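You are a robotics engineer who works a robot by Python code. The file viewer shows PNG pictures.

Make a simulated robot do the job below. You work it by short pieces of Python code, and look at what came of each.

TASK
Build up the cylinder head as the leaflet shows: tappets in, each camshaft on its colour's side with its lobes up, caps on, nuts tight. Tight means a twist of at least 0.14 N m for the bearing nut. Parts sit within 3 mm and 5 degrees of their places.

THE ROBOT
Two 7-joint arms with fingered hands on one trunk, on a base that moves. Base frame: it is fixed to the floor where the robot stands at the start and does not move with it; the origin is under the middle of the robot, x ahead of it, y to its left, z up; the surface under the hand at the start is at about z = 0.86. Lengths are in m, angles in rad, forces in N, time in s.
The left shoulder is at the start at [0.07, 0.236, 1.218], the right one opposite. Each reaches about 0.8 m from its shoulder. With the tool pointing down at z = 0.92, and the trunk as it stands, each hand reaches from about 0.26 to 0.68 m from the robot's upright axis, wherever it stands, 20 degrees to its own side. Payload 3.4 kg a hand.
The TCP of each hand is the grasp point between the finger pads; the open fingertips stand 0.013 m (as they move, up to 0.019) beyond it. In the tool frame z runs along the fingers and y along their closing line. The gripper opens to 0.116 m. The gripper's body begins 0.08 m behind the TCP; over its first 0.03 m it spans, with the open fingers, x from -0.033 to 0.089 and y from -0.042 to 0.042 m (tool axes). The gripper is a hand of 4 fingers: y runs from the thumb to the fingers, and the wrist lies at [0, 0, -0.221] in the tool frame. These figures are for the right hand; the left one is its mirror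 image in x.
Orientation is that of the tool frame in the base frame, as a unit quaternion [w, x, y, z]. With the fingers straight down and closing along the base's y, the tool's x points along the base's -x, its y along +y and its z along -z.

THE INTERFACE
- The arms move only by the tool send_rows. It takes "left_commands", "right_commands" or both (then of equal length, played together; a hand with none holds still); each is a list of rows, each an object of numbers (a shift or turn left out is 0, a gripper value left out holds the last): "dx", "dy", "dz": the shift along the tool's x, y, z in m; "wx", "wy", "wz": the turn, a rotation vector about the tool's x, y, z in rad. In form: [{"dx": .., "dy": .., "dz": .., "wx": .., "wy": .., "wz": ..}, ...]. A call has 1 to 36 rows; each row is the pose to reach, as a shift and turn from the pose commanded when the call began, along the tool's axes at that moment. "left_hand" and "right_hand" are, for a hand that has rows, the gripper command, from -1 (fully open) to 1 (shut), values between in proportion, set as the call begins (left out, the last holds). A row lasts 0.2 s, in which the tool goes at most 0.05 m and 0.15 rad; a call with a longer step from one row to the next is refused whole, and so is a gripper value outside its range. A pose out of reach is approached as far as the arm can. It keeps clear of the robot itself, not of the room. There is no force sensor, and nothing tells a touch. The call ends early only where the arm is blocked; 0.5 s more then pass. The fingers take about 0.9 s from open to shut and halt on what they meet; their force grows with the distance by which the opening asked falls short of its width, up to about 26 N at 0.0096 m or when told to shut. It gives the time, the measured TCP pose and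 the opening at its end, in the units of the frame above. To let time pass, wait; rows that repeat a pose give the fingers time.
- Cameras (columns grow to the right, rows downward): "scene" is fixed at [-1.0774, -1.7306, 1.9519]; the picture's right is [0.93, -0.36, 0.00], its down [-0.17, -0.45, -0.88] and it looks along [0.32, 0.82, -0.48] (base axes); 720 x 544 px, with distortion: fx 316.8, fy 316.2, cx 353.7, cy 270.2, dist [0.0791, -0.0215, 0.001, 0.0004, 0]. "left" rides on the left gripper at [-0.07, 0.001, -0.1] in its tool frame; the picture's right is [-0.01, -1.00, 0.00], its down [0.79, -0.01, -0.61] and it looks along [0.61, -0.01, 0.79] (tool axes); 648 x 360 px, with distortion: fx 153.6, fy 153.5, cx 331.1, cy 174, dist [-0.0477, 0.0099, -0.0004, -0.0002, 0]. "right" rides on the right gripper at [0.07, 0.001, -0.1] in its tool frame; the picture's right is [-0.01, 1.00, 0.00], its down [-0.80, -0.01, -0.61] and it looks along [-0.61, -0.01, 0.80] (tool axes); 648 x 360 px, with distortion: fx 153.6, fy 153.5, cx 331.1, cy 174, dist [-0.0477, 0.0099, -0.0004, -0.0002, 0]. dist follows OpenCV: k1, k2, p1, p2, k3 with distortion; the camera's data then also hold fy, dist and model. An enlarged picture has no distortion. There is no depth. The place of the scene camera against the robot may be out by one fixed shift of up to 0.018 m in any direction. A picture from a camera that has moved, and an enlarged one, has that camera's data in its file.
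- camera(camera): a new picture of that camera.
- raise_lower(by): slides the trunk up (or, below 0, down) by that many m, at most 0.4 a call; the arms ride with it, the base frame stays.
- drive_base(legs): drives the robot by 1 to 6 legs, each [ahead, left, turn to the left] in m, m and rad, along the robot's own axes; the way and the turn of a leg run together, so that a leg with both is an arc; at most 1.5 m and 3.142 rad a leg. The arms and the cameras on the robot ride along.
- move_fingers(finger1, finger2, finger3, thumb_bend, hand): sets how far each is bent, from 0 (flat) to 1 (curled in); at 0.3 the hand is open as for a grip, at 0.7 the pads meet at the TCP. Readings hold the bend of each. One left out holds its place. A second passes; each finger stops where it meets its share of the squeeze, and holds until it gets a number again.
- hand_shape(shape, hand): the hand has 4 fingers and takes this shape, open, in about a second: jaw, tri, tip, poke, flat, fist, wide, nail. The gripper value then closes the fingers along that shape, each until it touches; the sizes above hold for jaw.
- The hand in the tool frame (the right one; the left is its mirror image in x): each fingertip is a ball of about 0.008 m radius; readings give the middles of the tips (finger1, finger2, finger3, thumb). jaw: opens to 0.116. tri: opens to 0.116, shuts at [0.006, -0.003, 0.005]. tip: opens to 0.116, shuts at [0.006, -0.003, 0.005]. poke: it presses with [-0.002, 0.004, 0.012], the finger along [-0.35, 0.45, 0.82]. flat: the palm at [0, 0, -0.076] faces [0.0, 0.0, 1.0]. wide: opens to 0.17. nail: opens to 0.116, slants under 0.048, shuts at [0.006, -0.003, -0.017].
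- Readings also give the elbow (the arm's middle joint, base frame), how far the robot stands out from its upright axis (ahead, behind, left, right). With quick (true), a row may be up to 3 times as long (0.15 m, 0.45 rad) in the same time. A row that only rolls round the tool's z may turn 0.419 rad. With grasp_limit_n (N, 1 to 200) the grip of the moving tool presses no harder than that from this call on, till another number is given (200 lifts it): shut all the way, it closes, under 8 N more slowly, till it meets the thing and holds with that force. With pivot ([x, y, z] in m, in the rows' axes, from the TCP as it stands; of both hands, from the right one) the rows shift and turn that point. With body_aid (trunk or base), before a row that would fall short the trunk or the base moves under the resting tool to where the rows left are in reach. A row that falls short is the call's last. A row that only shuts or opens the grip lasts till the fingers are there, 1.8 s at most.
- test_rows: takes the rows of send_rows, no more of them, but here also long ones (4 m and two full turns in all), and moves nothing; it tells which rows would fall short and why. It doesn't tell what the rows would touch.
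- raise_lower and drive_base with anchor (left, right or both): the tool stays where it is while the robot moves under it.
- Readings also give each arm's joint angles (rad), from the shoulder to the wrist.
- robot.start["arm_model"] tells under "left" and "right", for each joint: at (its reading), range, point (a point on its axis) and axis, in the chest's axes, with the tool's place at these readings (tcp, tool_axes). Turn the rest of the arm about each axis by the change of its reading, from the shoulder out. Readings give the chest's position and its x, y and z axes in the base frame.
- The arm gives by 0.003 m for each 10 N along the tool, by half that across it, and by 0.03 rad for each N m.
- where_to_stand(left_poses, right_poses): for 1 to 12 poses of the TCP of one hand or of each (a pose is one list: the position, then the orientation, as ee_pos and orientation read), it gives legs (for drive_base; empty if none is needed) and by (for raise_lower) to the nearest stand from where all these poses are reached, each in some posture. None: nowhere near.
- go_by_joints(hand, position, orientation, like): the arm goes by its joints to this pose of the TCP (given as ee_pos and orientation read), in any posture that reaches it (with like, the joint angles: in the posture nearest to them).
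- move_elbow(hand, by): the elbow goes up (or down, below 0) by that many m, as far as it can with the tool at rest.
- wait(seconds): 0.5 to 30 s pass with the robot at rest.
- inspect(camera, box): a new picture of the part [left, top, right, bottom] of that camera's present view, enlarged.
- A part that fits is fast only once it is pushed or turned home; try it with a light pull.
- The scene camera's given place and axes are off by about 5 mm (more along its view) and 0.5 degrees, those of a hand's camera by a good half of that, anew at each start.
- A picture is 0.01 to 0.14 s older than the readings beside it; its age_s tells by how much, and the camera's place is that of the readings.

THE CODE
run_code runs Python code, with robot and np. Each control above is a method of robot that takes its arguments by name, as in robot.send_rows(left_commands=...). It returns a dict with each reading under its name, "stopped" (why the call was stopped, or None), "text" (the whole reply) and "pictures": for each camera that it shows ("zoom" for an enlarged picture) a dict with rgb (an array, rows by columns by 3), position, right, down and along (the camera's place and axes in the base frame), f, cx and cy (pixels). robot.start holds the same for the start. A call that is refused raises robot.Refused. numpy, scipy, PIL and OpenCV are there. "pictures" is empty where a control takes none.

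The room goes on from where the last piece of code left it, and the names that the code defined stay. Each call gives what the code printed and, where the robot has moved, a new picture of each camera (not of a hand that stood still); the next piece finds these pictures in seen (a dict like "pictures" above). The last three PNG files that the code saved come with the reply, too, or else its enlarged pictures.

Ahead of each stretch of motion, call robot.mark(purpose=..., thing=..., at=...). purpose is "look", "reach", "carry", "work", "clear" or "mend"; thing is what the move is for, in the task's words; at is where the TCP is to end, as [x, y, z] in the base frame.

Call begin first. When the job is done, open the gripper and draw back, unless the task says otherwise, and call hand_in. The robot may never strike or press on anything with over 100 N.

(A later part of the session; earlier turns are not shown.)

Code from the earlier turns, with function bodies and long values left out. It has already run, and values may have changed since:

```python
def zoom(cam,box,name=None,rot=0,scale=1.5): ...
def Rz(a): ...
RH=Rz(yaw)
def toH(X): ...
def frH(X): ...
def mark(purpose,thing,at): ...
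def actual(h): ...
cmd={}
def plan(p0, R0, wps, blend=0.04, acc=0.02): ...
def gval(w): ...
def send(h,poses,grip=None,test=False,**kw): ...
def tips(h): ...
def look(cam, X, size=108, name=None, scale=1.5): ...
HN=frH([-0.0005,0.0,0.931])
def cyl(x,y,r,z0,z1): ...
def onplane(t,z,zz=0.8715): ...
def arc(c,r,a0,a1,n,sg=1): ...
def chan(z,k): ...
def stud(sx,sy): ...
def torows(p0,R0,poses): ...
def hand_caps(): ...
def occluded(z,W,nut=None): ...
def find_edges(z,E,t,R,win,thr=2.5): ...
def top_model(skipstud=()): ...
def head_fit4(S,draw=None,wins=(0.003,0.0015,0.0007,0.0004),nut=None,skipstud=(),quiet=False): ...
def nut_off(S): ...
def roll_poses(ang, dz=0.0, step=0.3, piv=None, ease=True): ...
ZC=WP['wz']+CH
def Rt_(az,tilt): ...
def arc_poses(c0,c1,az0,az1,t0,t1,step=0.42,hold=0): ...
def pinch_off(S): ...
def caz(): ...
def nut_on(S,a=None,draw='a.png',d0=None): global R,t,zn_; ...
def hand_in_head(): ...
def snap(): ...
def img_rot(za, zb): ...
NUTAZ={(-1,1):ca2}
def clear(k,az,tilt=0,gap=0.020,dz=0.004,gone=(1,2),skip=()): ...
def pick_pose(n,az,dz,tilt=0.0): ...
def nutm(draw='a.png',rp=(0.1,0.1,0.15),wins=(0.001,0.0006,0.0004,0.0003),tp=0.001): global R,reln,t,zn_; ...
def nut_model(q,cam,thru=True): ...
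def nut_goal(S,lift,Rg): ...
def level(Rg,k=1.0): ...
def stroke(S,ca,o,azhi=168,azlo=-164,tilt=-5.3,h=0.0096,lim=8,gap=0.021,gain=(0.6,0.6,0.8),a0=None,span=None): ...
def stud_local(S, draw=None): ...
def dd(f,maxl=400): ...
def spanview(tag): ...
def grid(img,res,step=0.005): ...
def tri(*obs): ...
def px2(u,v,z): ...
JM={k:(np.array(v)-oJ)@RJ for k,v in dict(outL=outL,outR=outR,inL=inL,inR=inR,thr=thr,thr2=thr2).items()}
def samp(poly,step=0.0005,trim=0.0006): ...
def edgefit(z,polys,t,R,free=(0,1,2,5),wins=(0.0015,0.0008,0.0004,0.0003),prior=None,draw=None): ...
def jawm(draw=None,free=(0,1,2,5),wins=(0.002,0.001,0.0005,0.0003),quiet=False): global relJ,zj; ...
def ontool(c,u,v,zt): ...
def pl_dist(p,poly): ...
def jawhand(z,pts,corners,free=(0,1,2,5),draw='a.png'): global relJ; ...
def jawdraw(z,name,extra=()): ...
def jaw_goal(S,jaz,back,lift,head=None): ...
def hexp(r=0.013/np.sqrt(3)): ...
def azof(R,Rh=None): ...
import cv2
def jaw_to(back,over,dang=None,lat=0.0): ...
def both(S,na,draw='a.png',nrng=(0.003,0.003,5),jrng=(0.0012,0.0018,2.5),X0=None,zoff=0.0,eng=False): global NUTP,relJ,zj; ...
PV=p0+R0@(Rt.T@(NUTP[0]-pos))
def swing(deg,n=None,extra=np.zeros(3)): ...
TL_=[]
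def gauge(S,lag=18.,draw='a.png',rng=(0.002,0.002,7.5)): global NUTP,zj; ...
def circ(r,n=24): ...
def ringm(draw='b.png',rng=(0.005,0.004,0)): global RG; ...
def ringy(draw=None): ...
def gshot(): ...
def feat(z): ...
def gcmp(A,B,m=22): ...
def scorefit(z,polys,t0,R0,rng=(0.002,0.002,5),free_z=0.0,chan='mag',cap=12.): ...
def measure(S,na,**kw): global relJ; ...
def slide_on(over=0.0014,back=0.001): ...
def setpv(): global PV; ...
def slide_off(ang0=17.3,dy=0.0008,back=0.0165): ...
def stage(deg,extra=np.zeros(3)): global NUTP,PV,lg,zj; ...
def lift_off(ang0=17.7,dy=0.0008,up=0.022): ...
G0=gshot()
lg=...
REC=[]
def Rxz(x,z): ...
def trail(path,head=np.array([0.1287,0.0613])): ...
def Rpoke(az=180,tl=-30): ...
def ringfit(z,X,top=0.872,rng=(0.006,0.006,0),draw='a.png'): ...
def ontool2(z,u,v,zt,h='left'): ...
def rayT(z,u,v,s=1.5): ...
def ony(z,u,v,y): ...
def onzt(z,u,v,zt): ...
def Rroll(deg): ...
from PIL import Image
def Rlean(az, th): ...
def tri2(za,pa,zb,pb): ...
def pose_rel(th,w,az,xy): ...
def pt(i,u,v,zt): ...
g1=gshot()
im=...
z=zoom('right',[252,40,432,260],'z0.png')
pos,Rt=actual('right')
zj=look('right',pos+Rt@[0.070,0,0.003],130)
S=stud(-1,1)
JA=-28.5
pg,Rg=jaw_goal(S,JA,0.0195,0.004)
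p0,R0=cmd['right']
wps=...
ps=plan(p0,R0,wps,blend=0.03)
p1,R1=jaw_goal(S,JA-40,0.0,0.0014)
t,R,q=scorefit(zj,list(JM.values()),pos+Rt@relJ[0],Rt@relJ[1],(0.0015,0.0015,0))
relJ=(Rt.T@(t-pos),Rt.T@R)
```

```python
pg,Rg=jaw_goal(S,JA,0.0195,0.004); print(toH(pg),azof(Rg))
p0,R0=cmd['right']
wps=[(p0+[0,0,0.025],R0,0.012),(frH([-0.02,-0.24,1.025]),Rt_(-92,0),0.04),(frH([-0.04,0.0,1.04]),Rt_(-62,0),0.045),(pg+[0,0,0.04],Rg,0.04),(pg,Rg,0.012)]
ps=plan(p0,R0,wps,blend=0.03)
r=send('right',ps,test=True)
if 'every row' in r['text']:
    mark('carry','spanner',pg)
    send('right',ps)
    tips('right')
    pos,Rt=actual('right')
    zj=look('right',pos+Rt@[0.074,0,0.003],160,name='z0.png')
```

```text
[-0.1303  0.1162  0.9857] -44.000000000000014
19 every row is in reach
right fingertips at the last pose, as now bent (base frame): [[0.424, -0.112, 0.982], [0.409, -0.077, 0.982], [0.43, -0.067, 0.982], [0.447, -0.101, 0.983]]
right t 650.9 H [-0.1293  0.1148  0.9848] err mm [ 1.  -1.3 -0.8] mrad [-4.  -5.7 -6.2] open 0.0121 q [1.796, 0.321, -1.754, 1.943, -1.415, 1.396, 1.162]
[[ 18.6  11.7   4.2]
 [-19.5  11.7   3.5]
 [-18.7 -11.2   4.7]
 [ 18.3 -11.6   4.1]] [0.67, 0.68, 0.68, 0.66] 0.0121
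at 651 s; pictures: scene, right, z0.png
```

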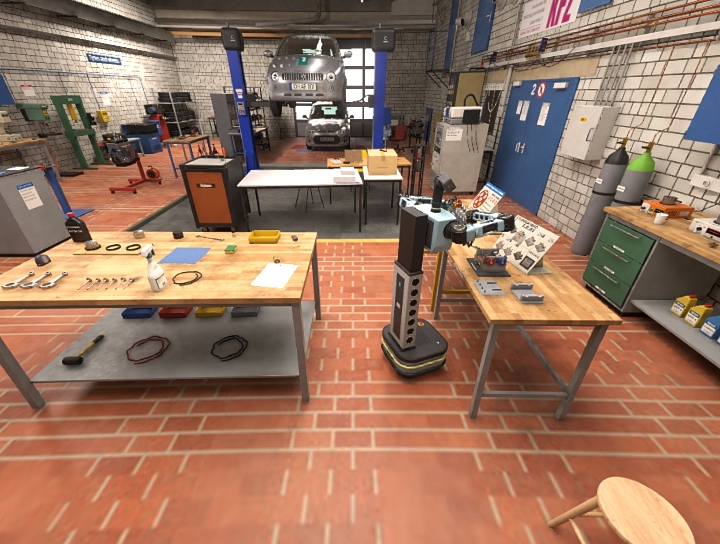

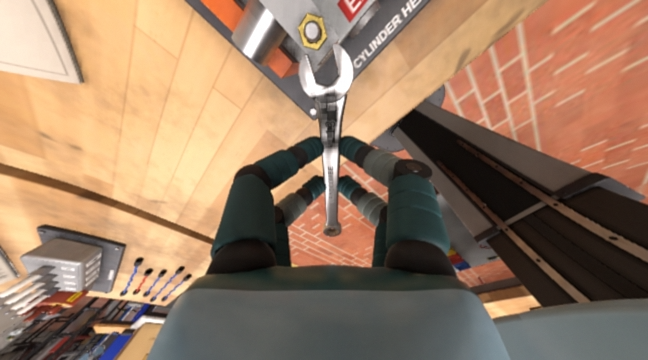

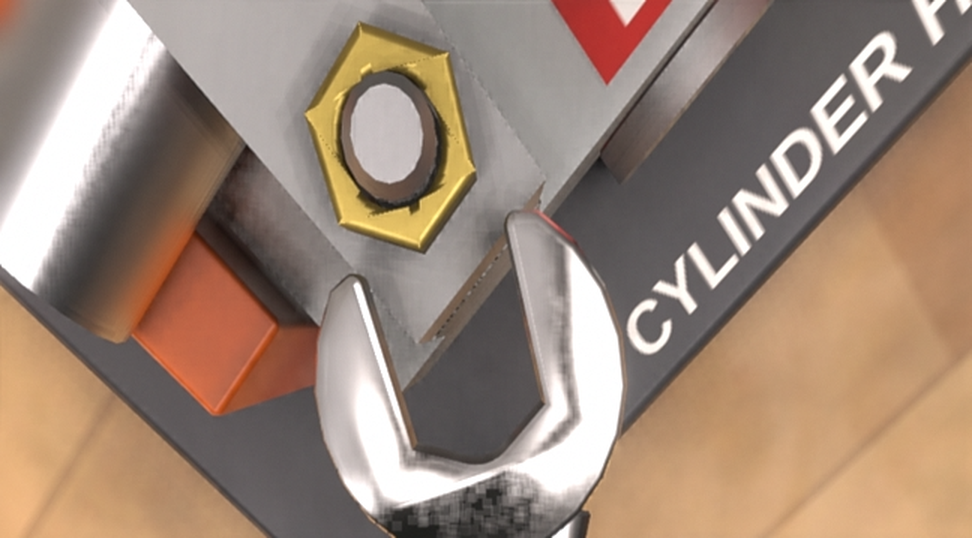

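```python
def both2(S,na,draw='a.png',nrng=(0.003,0.003,5),jrng=(0.0009,0.0012,0)):
    global relJ,zj,NUTP
    pos,Rt=actual('right')
    zj=look('right',pos+Rt@[relJ[0][0]+0.008,0,0.003],160)
    t,R,q=scorefit(zj,list(JM.values()),pos+Rt@relJ[0],Rt@relJ[1],jrng)
    relJ=(Rt.T@(t-pos),Rt.T@R)
    Xn=HN+RH@np.array([S[0],S[1],ZC+0.0060])
    tn,Rn,qn=scorefit(zj,[hexp()],Xn,RH@Rz(np.radians(na)),nrng,0,'yel')
    NUTP=(tn,Rn); d=R.T@(tn-t)
    print('jaw in tool',np.round(relJ[0]*1000,2),q,'| nut H',np.round(toH(tn)*1000,1),'az %.1f'%azof(Rn),qn)
    print('nut in jaw mm',np.round(d*1000,2),'jaw az %.1f'%azof(R),'nut-jaw angle %.1f'%((azof(Rn)-azof(R)+30)%60-30),'jaw over cap %.1f'%((t[2]-HN[2]-ZC)*1000),'| hand az %.1f cmd %.1f'%(azof(Rt),caz()))
    jawdraw(zj,draw,[tn+samp(hexp(),0.0005,0)[0]@Rn.T])
both2(S,JA)
G0=gshot()
im=np.vstack([G0[0]['rgb'],G0[1]['rgb']]);Image.fromarray(im).save('b.png')
```

```text
jaw in tool [65.8  -2.06  4.4 ] 1.62 | nut H [-64.1  62.4 983.3] az -29.1 1.32
nut in jaw mm [18.48  1.13  2.23] jaw az -28.9 nut-jaw angle -0.3 jaw over cap 3.6 | hand az -44.4 cmd -44.0
at 651 s; pictures: a.png, b.png
```

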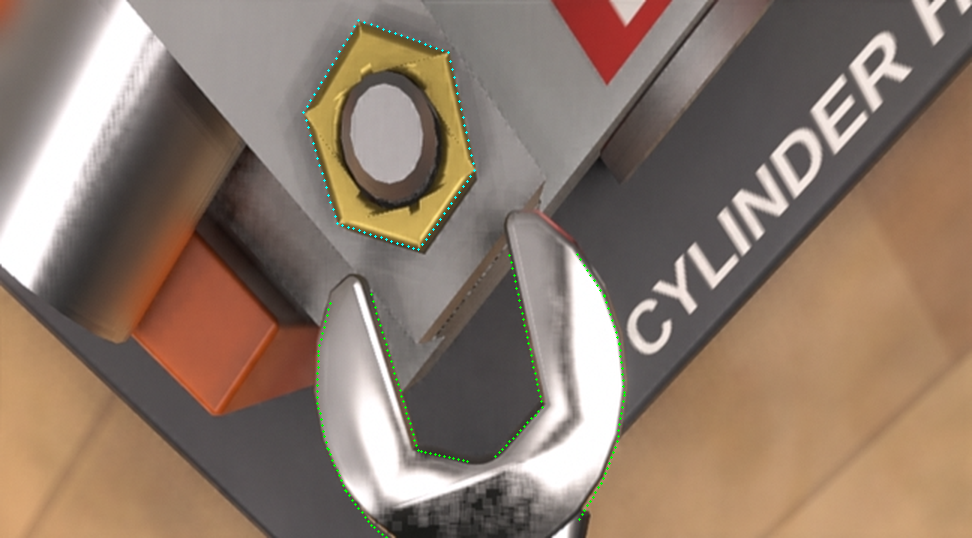

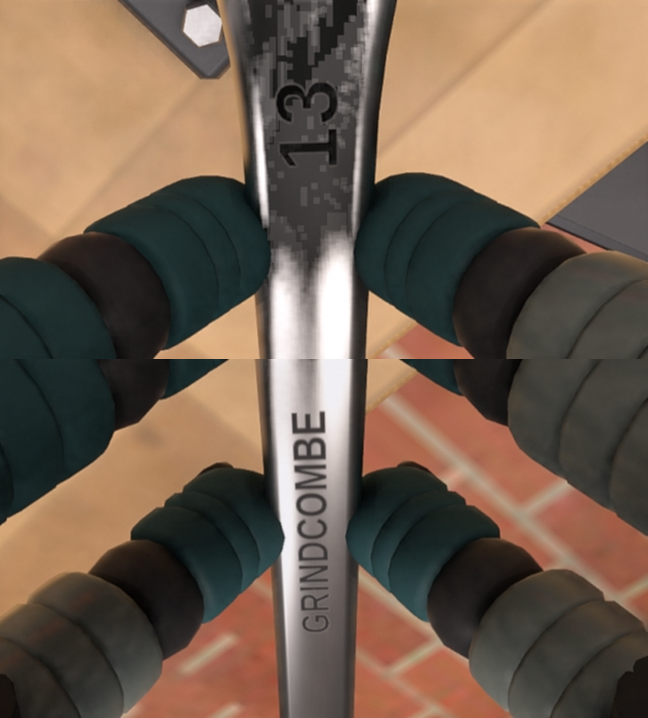

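```python
PATCH={'13':(0,272,345,75,170),'nl':(0,205,268,200,285),'nr':(0,372,440,195,285),'combe':(1,288,332,48,160),'grind':(1,296,334,165,280),'fl':(1,215,285,128,215),'fr':(1,360,432,130,215)}
XT={'13':0.034,'nl':0.019,'nr':0.019,'combe':-0.010,'grind':-0.031,'fl':-0.019,'fr':-0.019}
def gcmp2(A,B,m=22):
    FA=[feat(z) for z in A]; FB=[np.pad(feat(z),m,mode='edge') for z in B]; out={}; qs={}
    for k,(i,x0,x1,y0,y1) in PATCH.items():
        r=cv2.matchTemplate(FB[i][y0:y1+2*m,x0:x1+2*m],FA[i][y0:y1,x0:x1],cv2.TM_CCOEFF_NORMED)
        y,x=np.unravel_index(np.argmax(r[1:-1,1:-1]),(r.shape[0]-2,r.shape[1]-2)); y+=1; x+=1
        sx=0.5*(r[y,x-1]-r[y,x+1])/(r[y,x-1]-2*r[y,x]+r[y,x+1])
        dep=(0.07-XT[k])*0.61+0.1*0.795
        out[k]=(x+sx-m)*dep/940*1000; qs[k]=(round(float(r[y,x]),2),int(y-m))
    co=np.polyfit([34,-10,-31.],[out['13'],out['combe'],out['grind']],1)
    dn,df=np.polyval(co,19),np.polyval(co,-19)
    print({k:round(float(v),2) for k,v in out.items()},qs)
    print('shaft shift near %.2f far %.2f mm -> torque about %.2f N m'%(dn,df,5.4*(dn*0.047+df*0.085)))
    return dn,df
def gauge2(lag,draw='a.png',ny=None):
    global zj,NUTP,lg
    pos,Rt=actual('right')
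    zj=look('right',pos+Rt@[relJ[0][0]+0.001,0,0.003],130)
    X0=pos+Rt@[relJ[0][0]+0.0008,relJ[0][1] if ny is None else ny,0]; X0[2]=HN[2]+ZC+0.006
    tn,Rn,qn=scorefit(zj,[hexp()],X0,RH@Rz(np.radians(azof(Rt)+lag)),(0.002,0.003,5),0,'yel')
    NUTP=(tn,Rn); nt=Rt.T@(tn-pos); lg=(azof(Rn)-azof(Rt)+180)%360-180
    e=Rt.T@(pos-cmd['right'][0]); da=(azof(Rt)-caz()+180)%360-180
    print('nut az %.1f cmd %.1f hand-cmd %.2f lag %.1f nut in tool'%(azof(Rn),caz(),da,lg),np.round(nt*1000,2),'q',qn,'err tool',np.round(e*1000,1))
    g=gshot(); d=gcmp2(G0,g)
    REC.append(dict(nut=azof(Rn),cmd=caz(),da=da,lag=lg,ny=nt[1],ey=e[1],d=d,g=g))
    jawdraw(zj,draw,[tn+samp(hexp(),0.0005,0)[0]@Rn.T])
    Image.fromarray(np.vstack([np.hstack([G0[i]['rgb'][:,170:480],g[i]['rgb'][:,170:480]]) for i in (0,1)])).save('b.png')
    return nt
REC=[]
slide_on()
nt=gauge2(15.5); tips('right')
```

```text
right t 652.9 H [-0.1129  0.1086  0.9831] err mm [ 1.3 -0.3 -0.4] mrad [-1.6 -4.  -3.6] open 0.0121 q [1.791, 0.36, -1.763, 1.93, -1.422, 1.398, 1.114]
nut az -29.0 cmd -44.3 hand-cmd -0.21 lag 15.5 nut in tool [67.49 -1.59  0.07] q 0.92 err tool [ 1.2 -0.7  0.4]
{'13': 0.28, 'nl': 0.12, 'nr': 0.12, 'combe': -0.01, 'grind': -0.15, 'fl': -0.02, 'fr': -0.14} {'13': (0.53, 0), 'nl': (0.77, 0), 'nr': (0.73, -1), 'combe': (0.86, 0), 'grind': (0.6, 0), 'fl': (0.83, 0), 'fr': (0.84, 1)}
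shaft shift near 0.18 far -0.07 mm -> torque about 0.02 N m
[[ 18.6  11.7   4.2]
 [-19.5  11.7   3.5]
 [-18.7 -11.2   4.7]
 [ 17.9 -12.7   3.2]] [0.67, 0.68, 0.68, 0.66] 0.0121
at 653 s; pictures: scene, right, a.png, b.png
```

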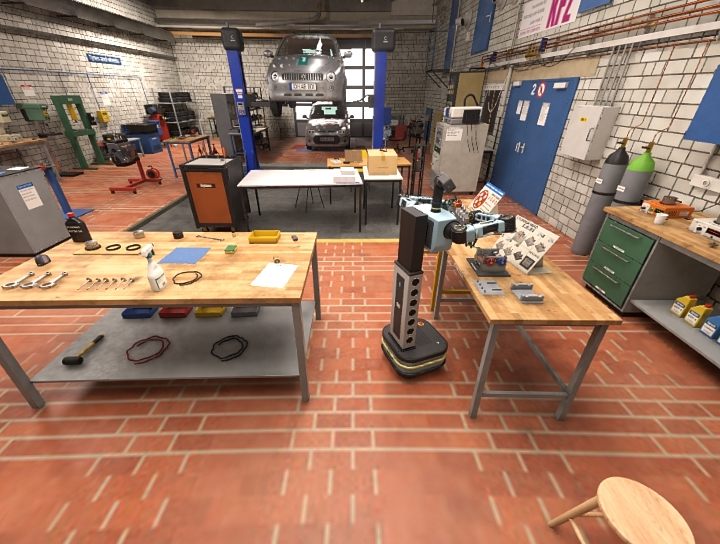

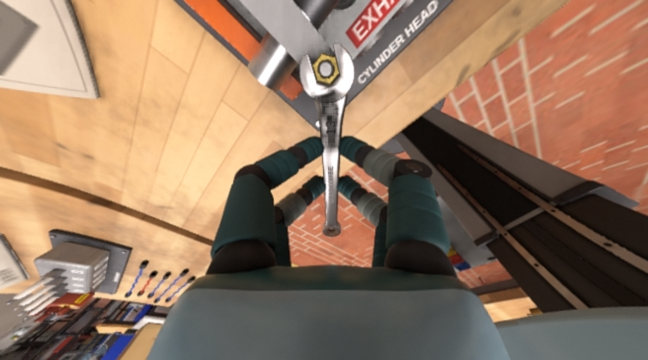

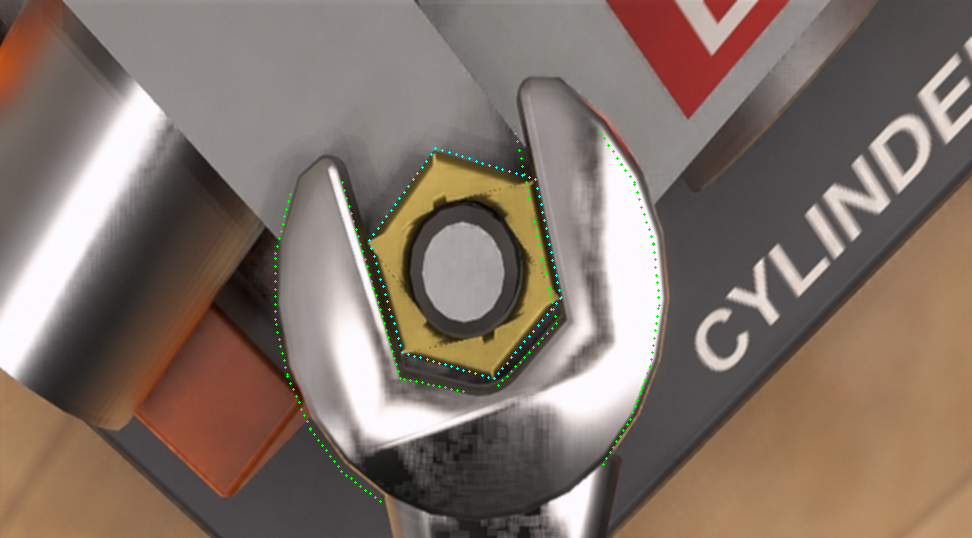

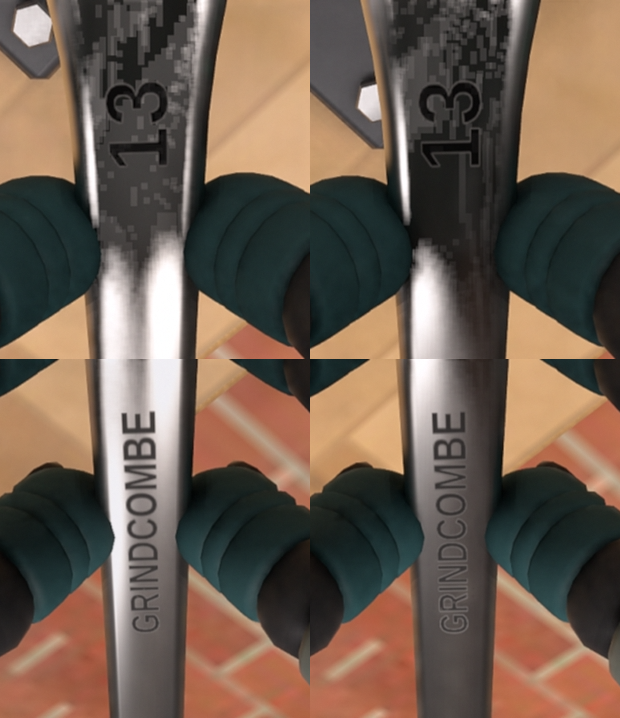

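```python
setpv()
def stage2(deg,extra=np.zeros(3),lagg=None):
    global PV
    P=swing(deg,n=max(3,int(np.ceil(deg/4.5))+1),extra=extra); PV=PV+extra
    mark('work','bearing nut',P[-1][0]); send('right',P)
    nt=gauge2(lagg or max(lg,19.0),ny=REC[-1]['ny']); tips('right')
stage2(12)
```

```text
right t 654.0 H [-0.1055  0.1151  0.983 ] err mm [-1.9 -3.1 -0.4] mrad [-2.1  5.2  5.6] open 0.0122 q [1.785, 0.342, -1.766, 1.873, -1.407, 1.396, 1.271]
nut az -32.9 cmd -56.3 hand-cmd 0.32 lag 23.1 nut in tool [66.73 -5.49 -0.36] q 0.86 err tool [1.5 3.3 0.4]
{'13': -0.89, 'nl': 0.13, 'nr': 0.1, 'combe': 2.19, 'grind': 3.14, 'fl': 2.28, 'fr': 2.29} {'13': (0.55, 3), 'nl': (0.74, 2), 'nr': (0.77, 0), 'combe': (0.5, 2), 'grind': (0.5, 2), 'fl': (0.7, 3), 'fr': (0.79, -2)}
shaft shift near 0.13 far 2.53 mm -> torque about 1.20 N m
[[ 18.6  11.7   4.2]
 [-18.4  13.9   3.9]
 [-19.   -8.4   2.9]
 [ 17.9 -12.7   3.2]] [0.67, 0.66, 0.7, 0.66] 0.0122
at 654 s; pictures: scene, right, a.png, b.png
```

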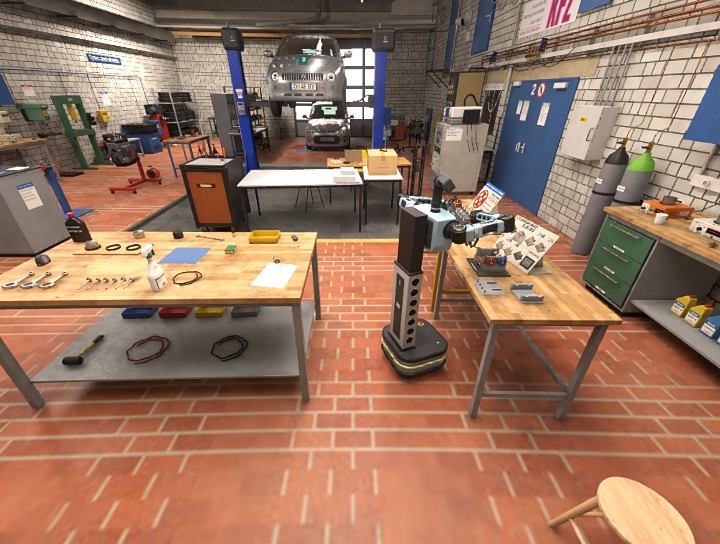

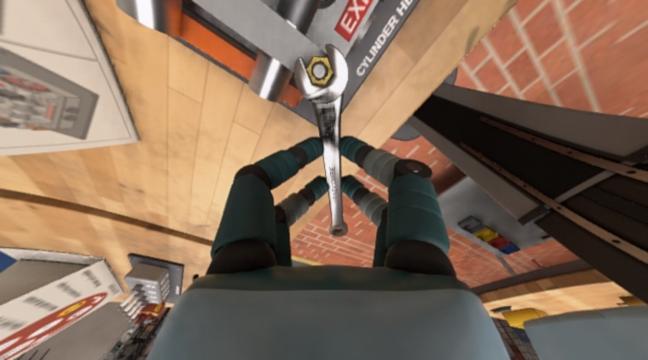

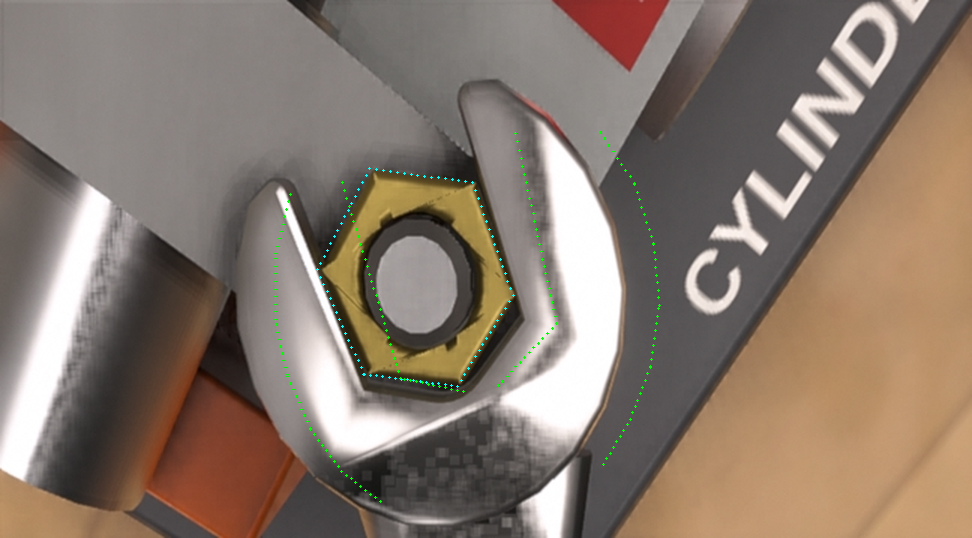

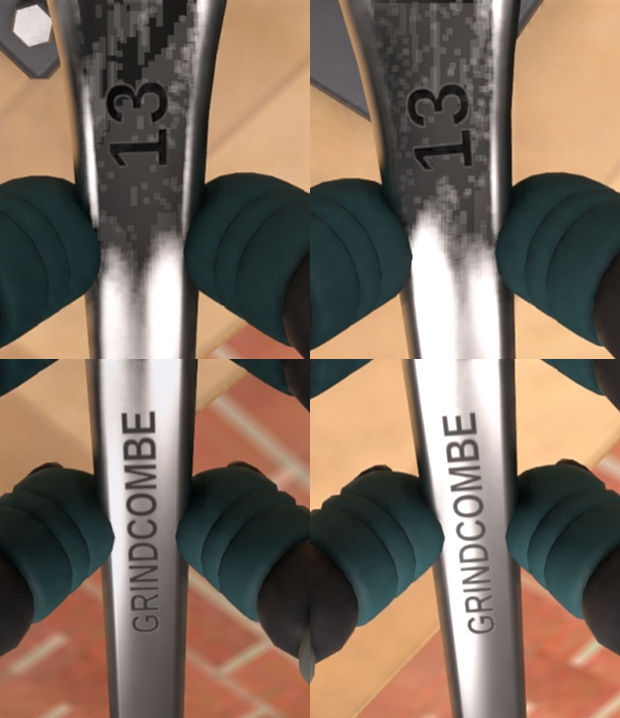

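```python
def ease(ang0=16.0,dy=0.0005):
    p0,R0=cmd['right']; da=(azof(NUTP[1])-ang0-caz()+30)%60-30
    def at(u):
        Q=Rz(np.radians(da*u)); return PV+Q@(p0-PV)+Q@R0[:,1]*dy*u,Q@R0
    P=[at(0.3),at(0.75),at(1)]
    mark('clear','bearing nut',P[-1][0]); print('ease',da); send('right',P)
ease()
nt=gauge2(16.5,ny=-0.002); tips('right')
```

```text
ease 7.414339567249712
right t 655.2 H [-0.1096  0.1126  0.9852] err mm [1.2 0.2 1.8] mrad [-6.  -2.  -5.4] open 0.0121 q [1.787, 0.353, -1.761, 1.908, -1.417, 1.401, 1.18]
nut az -31.8 cmd -48.9 hand-cmd -0.31 lag 17.4 nut in tool [67.16 -2.48  2.35] q 1.04 err tool [ 0.6 -1.  -1.8]
{'13': 0.1, 'nl': 0.12, 'nr': 0.11, 'combe': 0.23, 'grind': 0.33, 'fl': 0.31, 'fr': 0.28} {'13': (0.75, 1), 'nl': (0.76, 0), 'nr': (0.75, -1), 'combe': (0.84, 1), 'grind': (0.65, 1), 'fl': (0.82, 0), 'fr': (0.85, 0)}
shaft shift near 0.14 far 0.28 mm -> torque about 0.16 N m
[[ 18.6  11.7   4.2]
 [-19.1  11.5   3.7]
 [-19.8 -11.2   3.2]
 [ 17.9 -12.7   3.2]] [0.67, 0.68, 0.68, 0.66] 0.0121
at 655 s; pictures: scene, right, a.png, b.png
```

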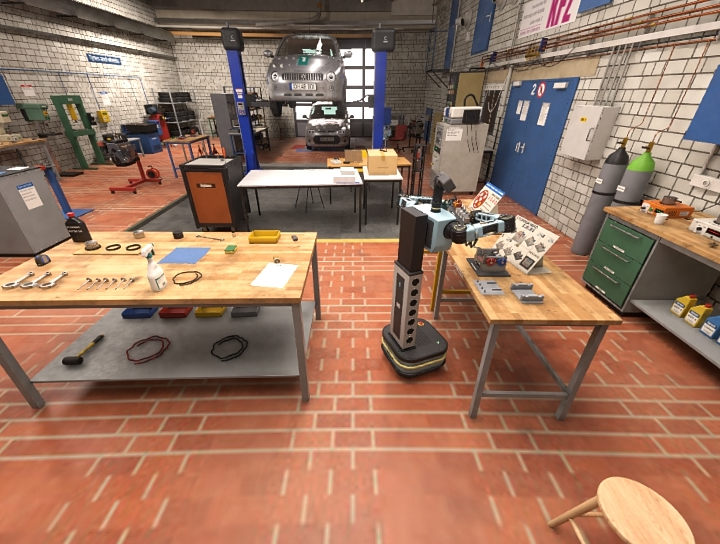

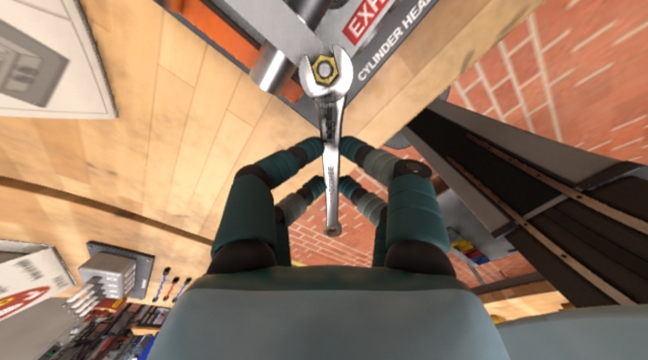

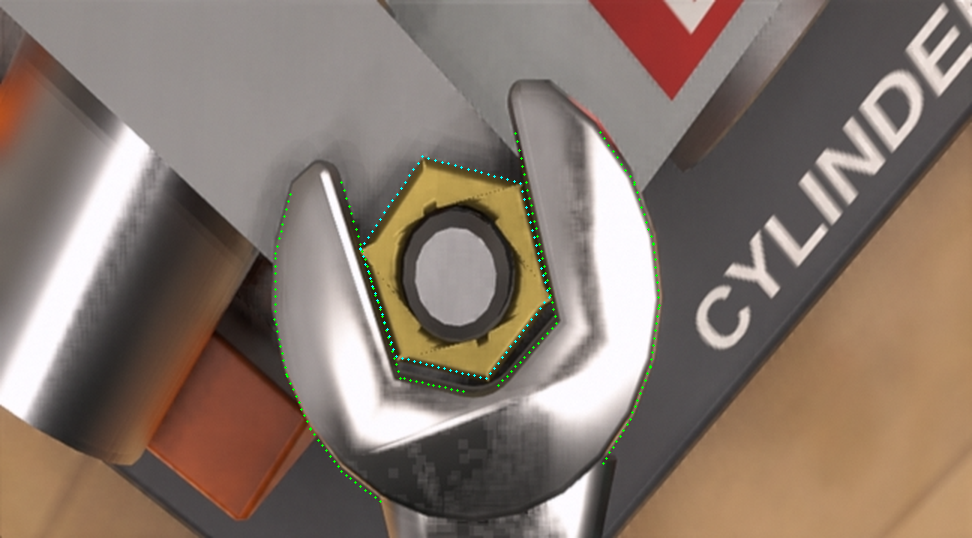

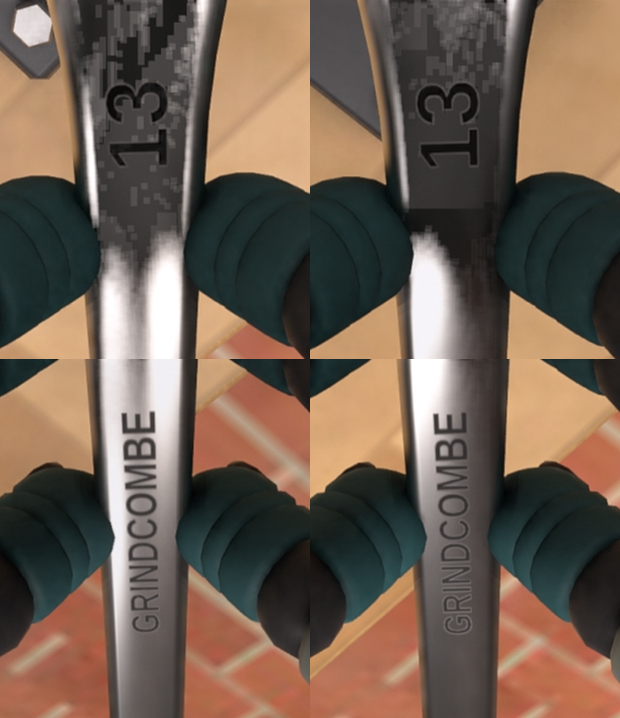

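```python
NUTAZ[(-1,1)]=28.0
S=stud(1,1);JA=-37.5
p0,R0=cmd['right']; dj=(R0@relJ[1])[:,0]
pg,Rg=jaw_goal(S,JA,0.0195,0.004); print(toH(pg),azof(Rg))
pb=p0-dj*0.019
off=[(p0-dj*0.019*u,R0) for u in (0.07,0.27,0.58)]
wps=[(pb,R0,0.008),(pb+[0,0,0.03]-dj*0.004,R0,0.02),(pg+[0,0,0.03],Rg,0.04),(pg,Rg,0.012)]
ps=off+plan(*off[-1],wps,blend=0.015)
r=send('right',ps,test=True)
p1,R1=jaw_goal(S,JA-40,0.0,0.0014); r2=send('right',[(pg,Rg),(p1,R1)],test=True)
if 'every row' in r['text']:
    mark('carry','spanner',pg)
    send('right',ps)
    both2(S,JA); tips('right')
    g=gshot(); gcmp2(G0,g)
```

```text
[0.0068 0.1252 0.9857] -53.000000000000014
13 every row is in reach
right fingertips at the last pose, as now bent (base frame): [[0.552, -0.152, 0.982], [0.542, -0.115, 0.982], [0.564, -0.109, 0.982], [0.575, -0.144, 0.983]]
2 every row is in reach
right fingertips at the last pose, as now bent (base frame): [[0.595, -0.161, 0.98], [0.611, -0.126, 0.98], [0.632, -0.136, 0.98], [0.618, -0.17, 0.981]]
right t 658.3 H [0.0087 0.1246 0.9858] err mm [ 1.9 -0.6  0.1] mrad [-4.5  0.4 -2.8] open 0.0121 q [1.742, 0.328, -1.772, 1.489, -1.398, 1.443, 0.86]
jaw in tool [65.73 -2.52  4.4 ] 1.64 | nut H [ 64.5  62.3 983.3] az -37.2 1.29
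nut in jaw mm [18.2  -0.02  1.61] jaw az -37.7 nut-jaw angle 0.4 jaw over cap 4.3 | hand az -53.2 cmd -53.0
[[ 18.6  11.7   4.2]
 [-19.1  11.5   3.7]
 [-19.8 -11.2   3.2]
 [ 17.9 -12.7   3.2]] [0.67, 0.68, 0.68, 0.66] 0.0121
{'13': -0.2, 'nl': -0.02, 'nr': -0.1, 'combe': 0.13, 'grind': 0.33, 'fl': 0.28, 'fr': 0.29} {'13': (0.5, 0), 'nl': (0.69, 0), 'nr': (0.69, -2), 'combe': (0.93, 0), 'grind': (0.87, 0), 'fl': (0.83, -1), 'fr': (0.81, -1)}
shaft shift near -0.08 far 0.22 mm -> torque about 0.08 N m
at 658 s; pictures: scene, right, a.png
```

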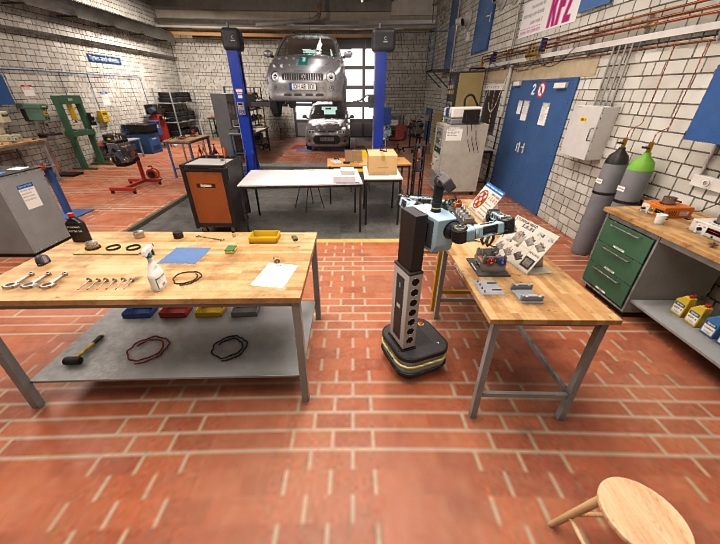

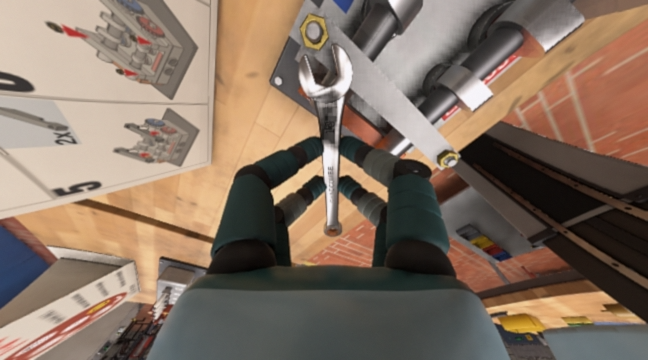

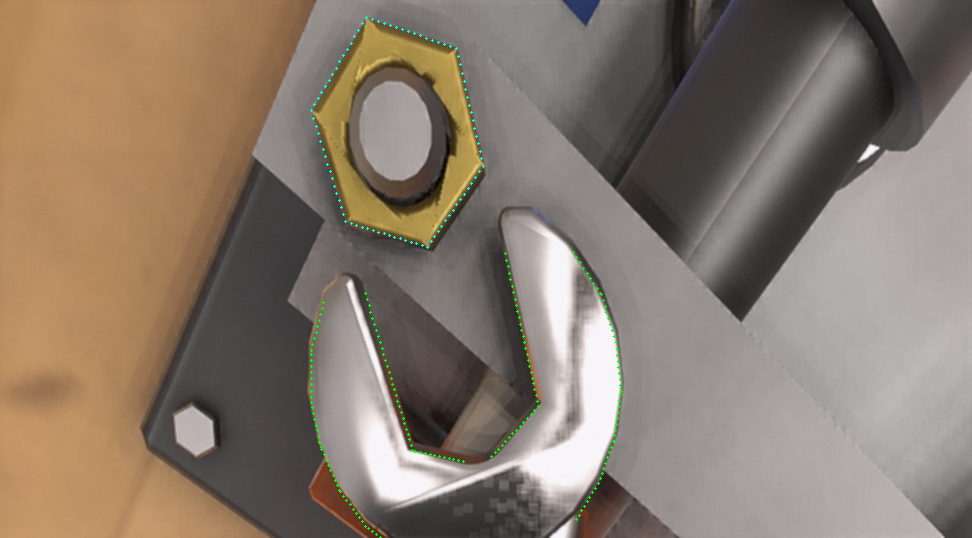

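```python
G0=gshot(); REC=[]
slide_on()
nt=gauge2(16.0); tips('right')
```

```text
right t 660.4 H [0.0209 0.1145 0.9826] err mm [ 0.9  0.2 -0.1] mrad [-5.5 -0.6 -2.5] open 0.0122 q [1.737, 0.36, -1.775, 1.48, -1.403, 1.443, 0.812]
nut az -38.0 cmd -52.6 hand-cmd -0.15 lag 14.7 nut in tool [67.15 -2.98 -0.35] q 0.96 err tool [ 0.4 -0.8  0.1]
{'13': -0.1, 'nl': -0.1, 'nr': -0.11, 'combe': -0.06, 'grind': -0.02, 'fl': -0.01, 'fr': -0.01} {'13': (0.48, 1), 'nl': (0.81, 0), 'nr': (0.73, 0), 'combe': (0.87, 1), 'grind': (0.94, 1), 'fl': (0.9, 0), 'fr': (0.86, 0)}
shaft shift near -0.09 far -0.04 mm -> torque about -0.04 N m
[[ 18.6  11.7   4.2]
 [-19.1  11.5   3.7]
 [-19.8 -11.2   3.2]
 [ 17.9 -12.7   3.2]] [0.68, 0.68, 0.68, 0.66] 0.0122
at 660 s; pictures: scene, right, a.png, b.png
```

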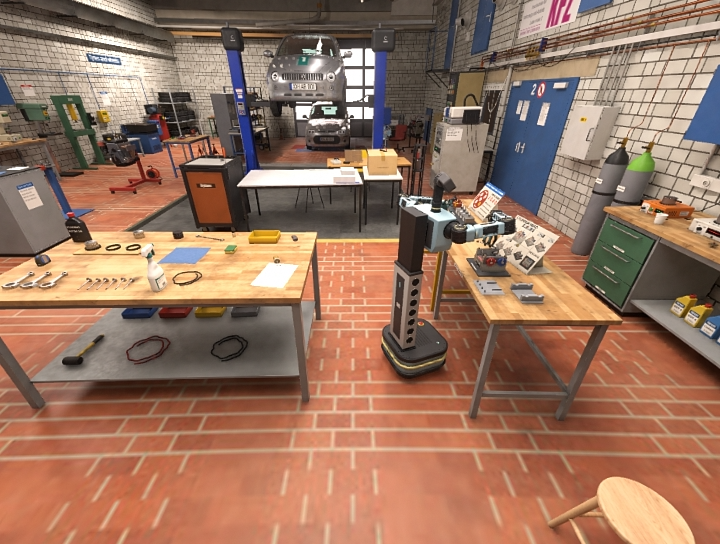

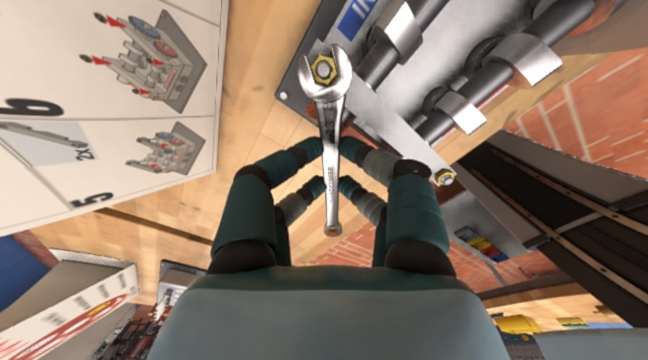

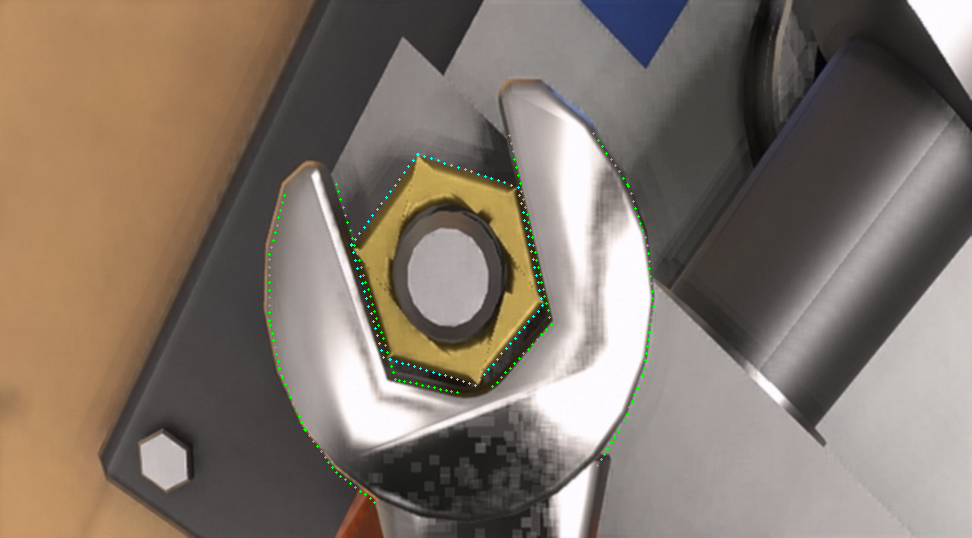

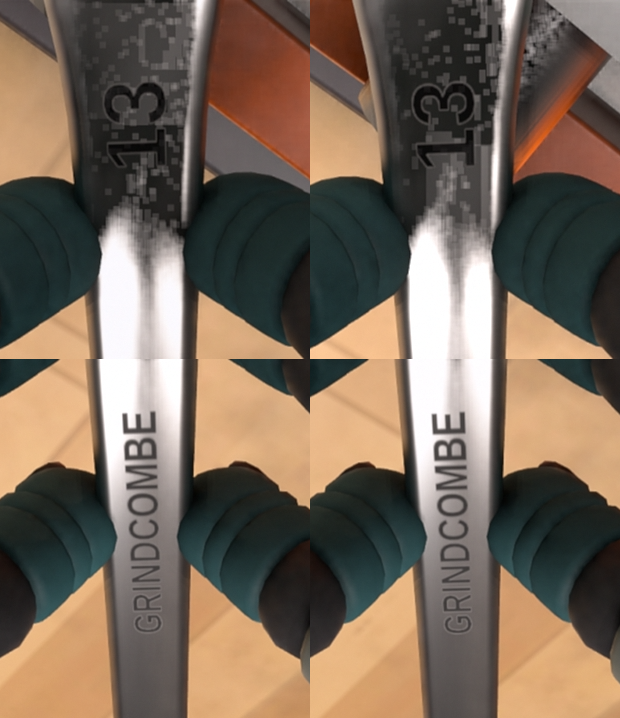

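```python
setpv()
stage2(12,lagg=21)
```

```text
right t 661.7 H [0.0301 0.1203 0.9823] err mm [-1.5 -1.9 -0.4] mrad [-9.   1.7  3.9] open 0.0122 q [1.73, 0.321, -1.78, 1.4, -1.393, 1.449, 0.974]
nut az -41.4 cmd -64.6 hand-cmd 0.22 lag 22.9 nut in tool [66.76 -5.54 -0.48] q 1.03 err tool [1.  2.2 0.4]
{'13': -1.21, 'nl': -0.36, 'nr': -0.37, 'combe': 1.13, 'grind': 2.16, 'fl': 1.17, 'fr': 1.16} {'13': (0.35, 3), 'nl': (0.68, 0), 'nr': (0.68, 3), 'combe': (0.61, 1), 'grind': (0.61, 0), 'fl': (0.76, 1), 'fr': (0.78, -2)}
shaft shift near -0.42 far 1.56 mm -> torque about 0.61 N m
[[ 18.6  11.7   4.2]
 [-19.3  13.3   4.3]
 [-19.6  -9.8   3.8]
 [ 18.4 -11.7   4.3]] [0.68, 0.67, 0.69, 0.66] 0.0122
at 662 s; pictures: scene, right, a.png, b.png
```

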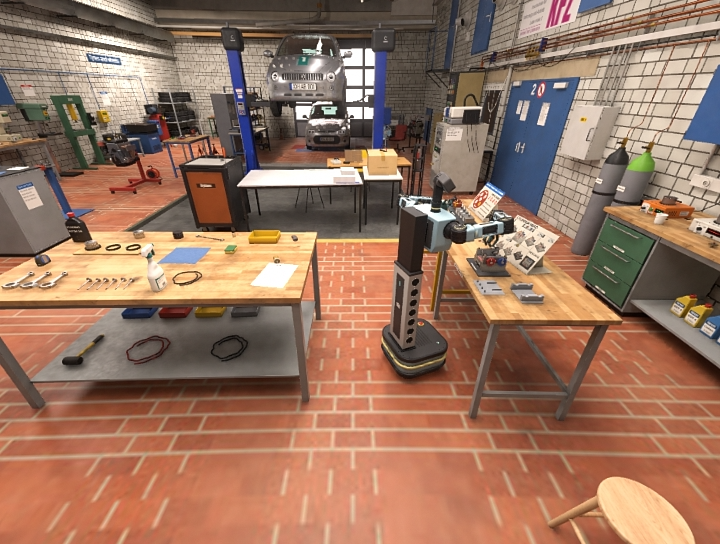

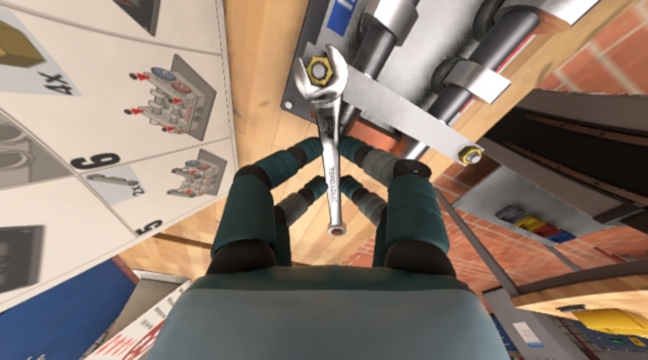

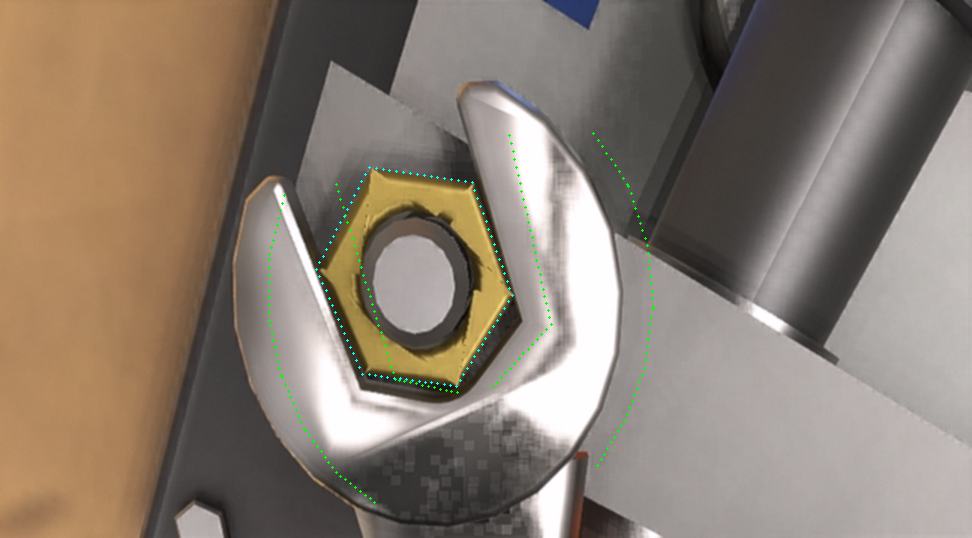

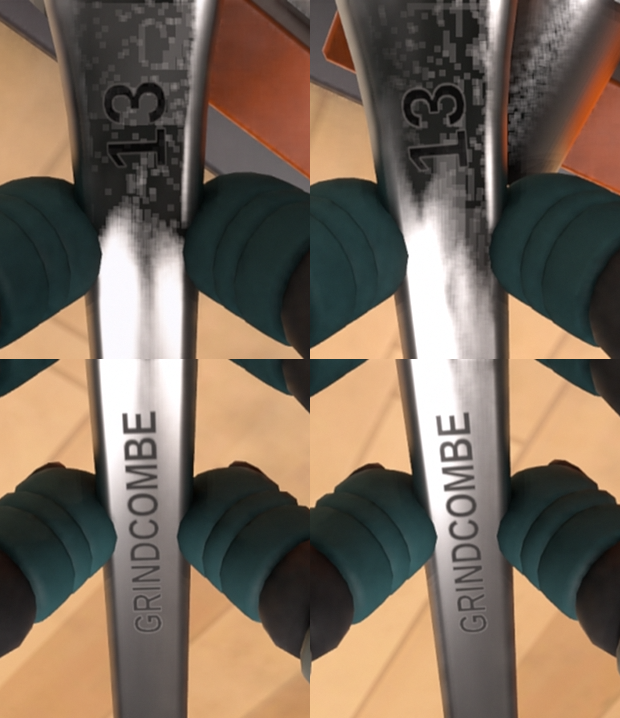

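```python
stage2(6,lagg=23)
```

```text
right t 662.7 H [0.0348 0.1229 0.983 ] err mm [-3.2 -2.3  0.3] mrad [-5.8 -0.7  7.9] open 0.0122 q [1.728, 0.307, -1.782, 1.365, -1.391, 1.447, 1.054]
nut az -46.9 cmd -70.6 hand-cmd 0.45 lag 23.2 nut in tool [66.71 -5.67  0.16] q 1.08 err tool [ 1.1  3.8 -0.3]
{'13': -1.18, 'nl': -0.21, 'nr': -0.23, 'combe': 1.4, 'grind': 2.09, 'fl': 1.48, 'fr': 1.3} {'13': (0.44, 3), 'nl': (0.73, 2), 'nr': (0.66, 2), 'combe': (0.62, 1), 'grind': (0.59, 1), 'fl': (0.76, 2), 'fr': (0.75, 0)}
shaft shift near -0.33 far 1.63 mm -> torque about 0.66 N m
[[ 18.6  11.7   4.2]
 [-18.9  14.2   3.9]
 [-19.7  -9.4   4.5]
 [ 18.4 -11.7   4.3]] [0.68, 0.66, 0.7, 0.66] 0.0122
at 663 s; pictures: scene, right, a.png, b.png
```

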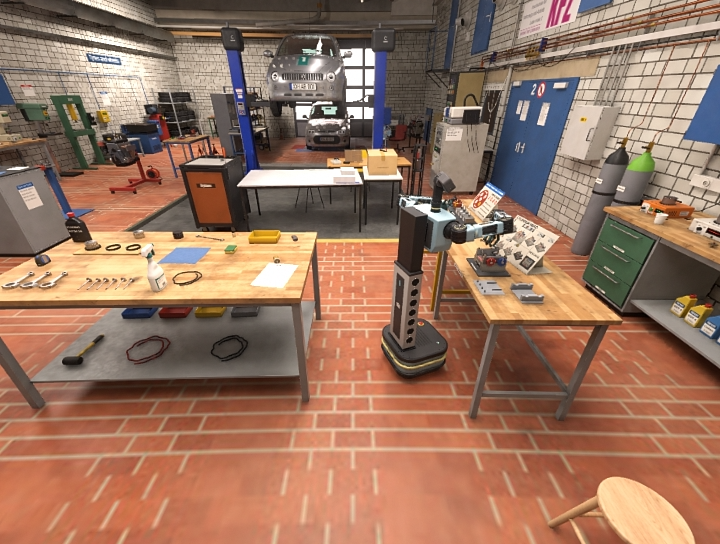

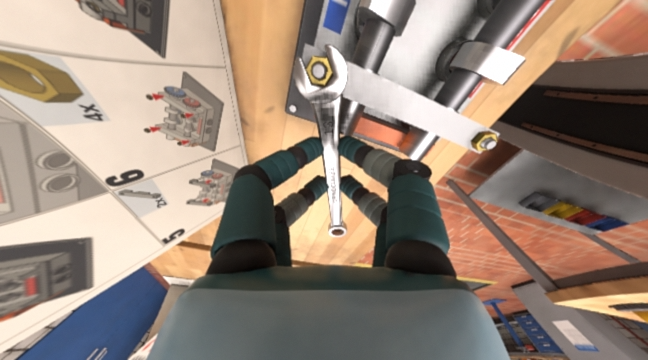

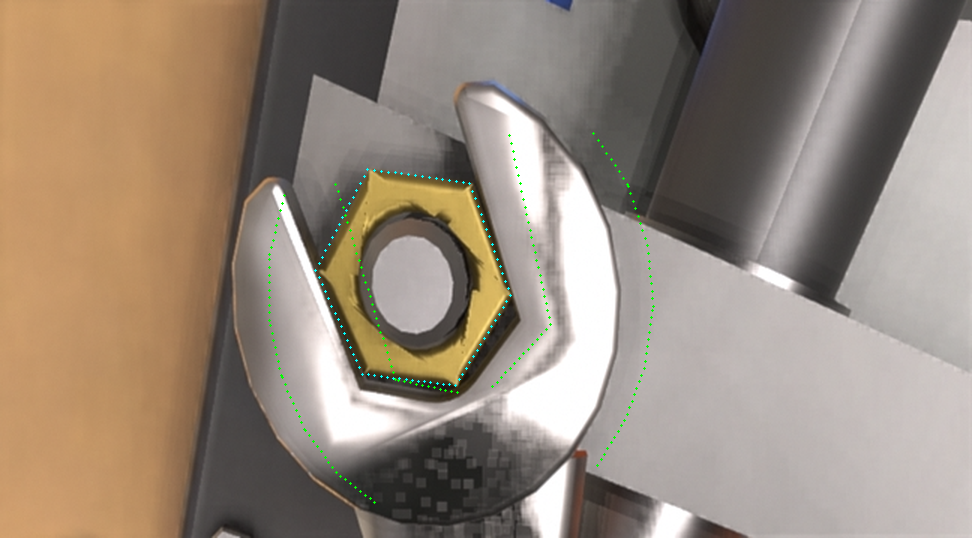

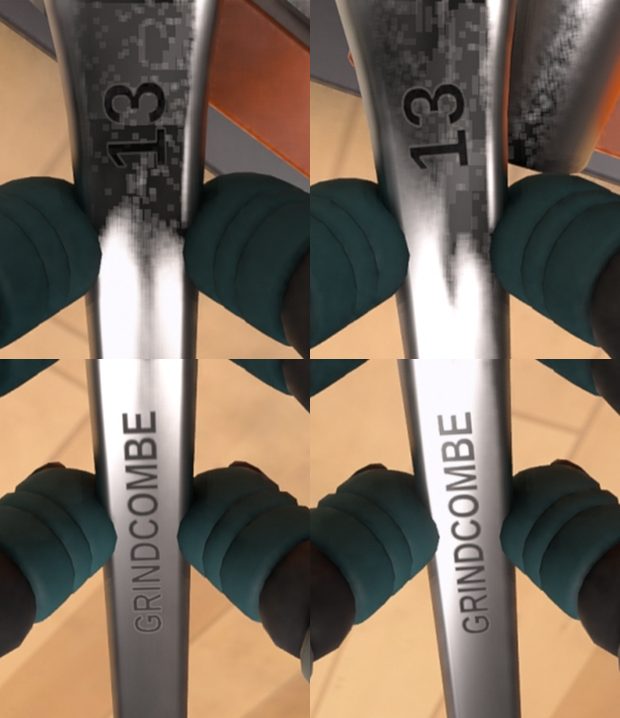

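```python
NUTAZ[(1,1)]=13.5
ease(ang0=16.3)
nt=gauge2(17,ny=-0.003); tips('right')
print(np.round(np.array(TL_),1))
```

```text
ease 7.400083453289525
right t 663.9 H [0.0312 0.1211 0.9834] err mm [ 1.4 -0.1  0.7] mrad [-6.2  2.1 -3. ] open 0.0118 q [1.73, 0.326, -1.777, 1.41, -1.398, 1.449, 0.962]
nut az -46.5 cmd -63.2 hand-cmd -0.17 lag 16.9 nut in tool [67.21 -3.53  0.45] q 1.13 err tool [ 0.7 -1.2 -0.7]
{'13': -0.77, 'nl': -0.61, 'nr': -0.58, 'combe': -0.9, 'grind': -0.95, 'fl': -0.7, 'fr': -0.7} {'13': (0.51, 0), 'nl': (0.64, -5), 'nr': (0.67, 3), 'combe': (0.83, 0), 'grind': (0.77, 0), 'fl': (0.83, 0), 'fr': (0.81, 2)}
shaft shift near -0.81 far -0.92 mm -> torque about -0.63 N m
[[ 19.2  10.8   3.1]
 [-19.4  11.4   2.8]
 [-19.  -12.9   3.6]
 [ 19.  -12.4   4.2]] [0.68, 0.68, 0.68, 0.66] 0.0118
[[  41.2   23.3   17.9]
 [  26.9    8.2   18.7]
 [   7.5  -11.7   19.3]
 [  -2.9  -21.7   18.8]
 [ -10.9  -31.3   20.4]
 [ -13.2  -33.3   20.1]
 [ -30.5  -51.4   21. ]
 [  11.7   -4.6   16.3]
 [ -30.   -52.1   22.1]
 [ -85.4 -102.7   17.3]
 [ -38.8  -55.5   16.7]]
at 664 s; pictures: scene, right, a.png, b.png
```

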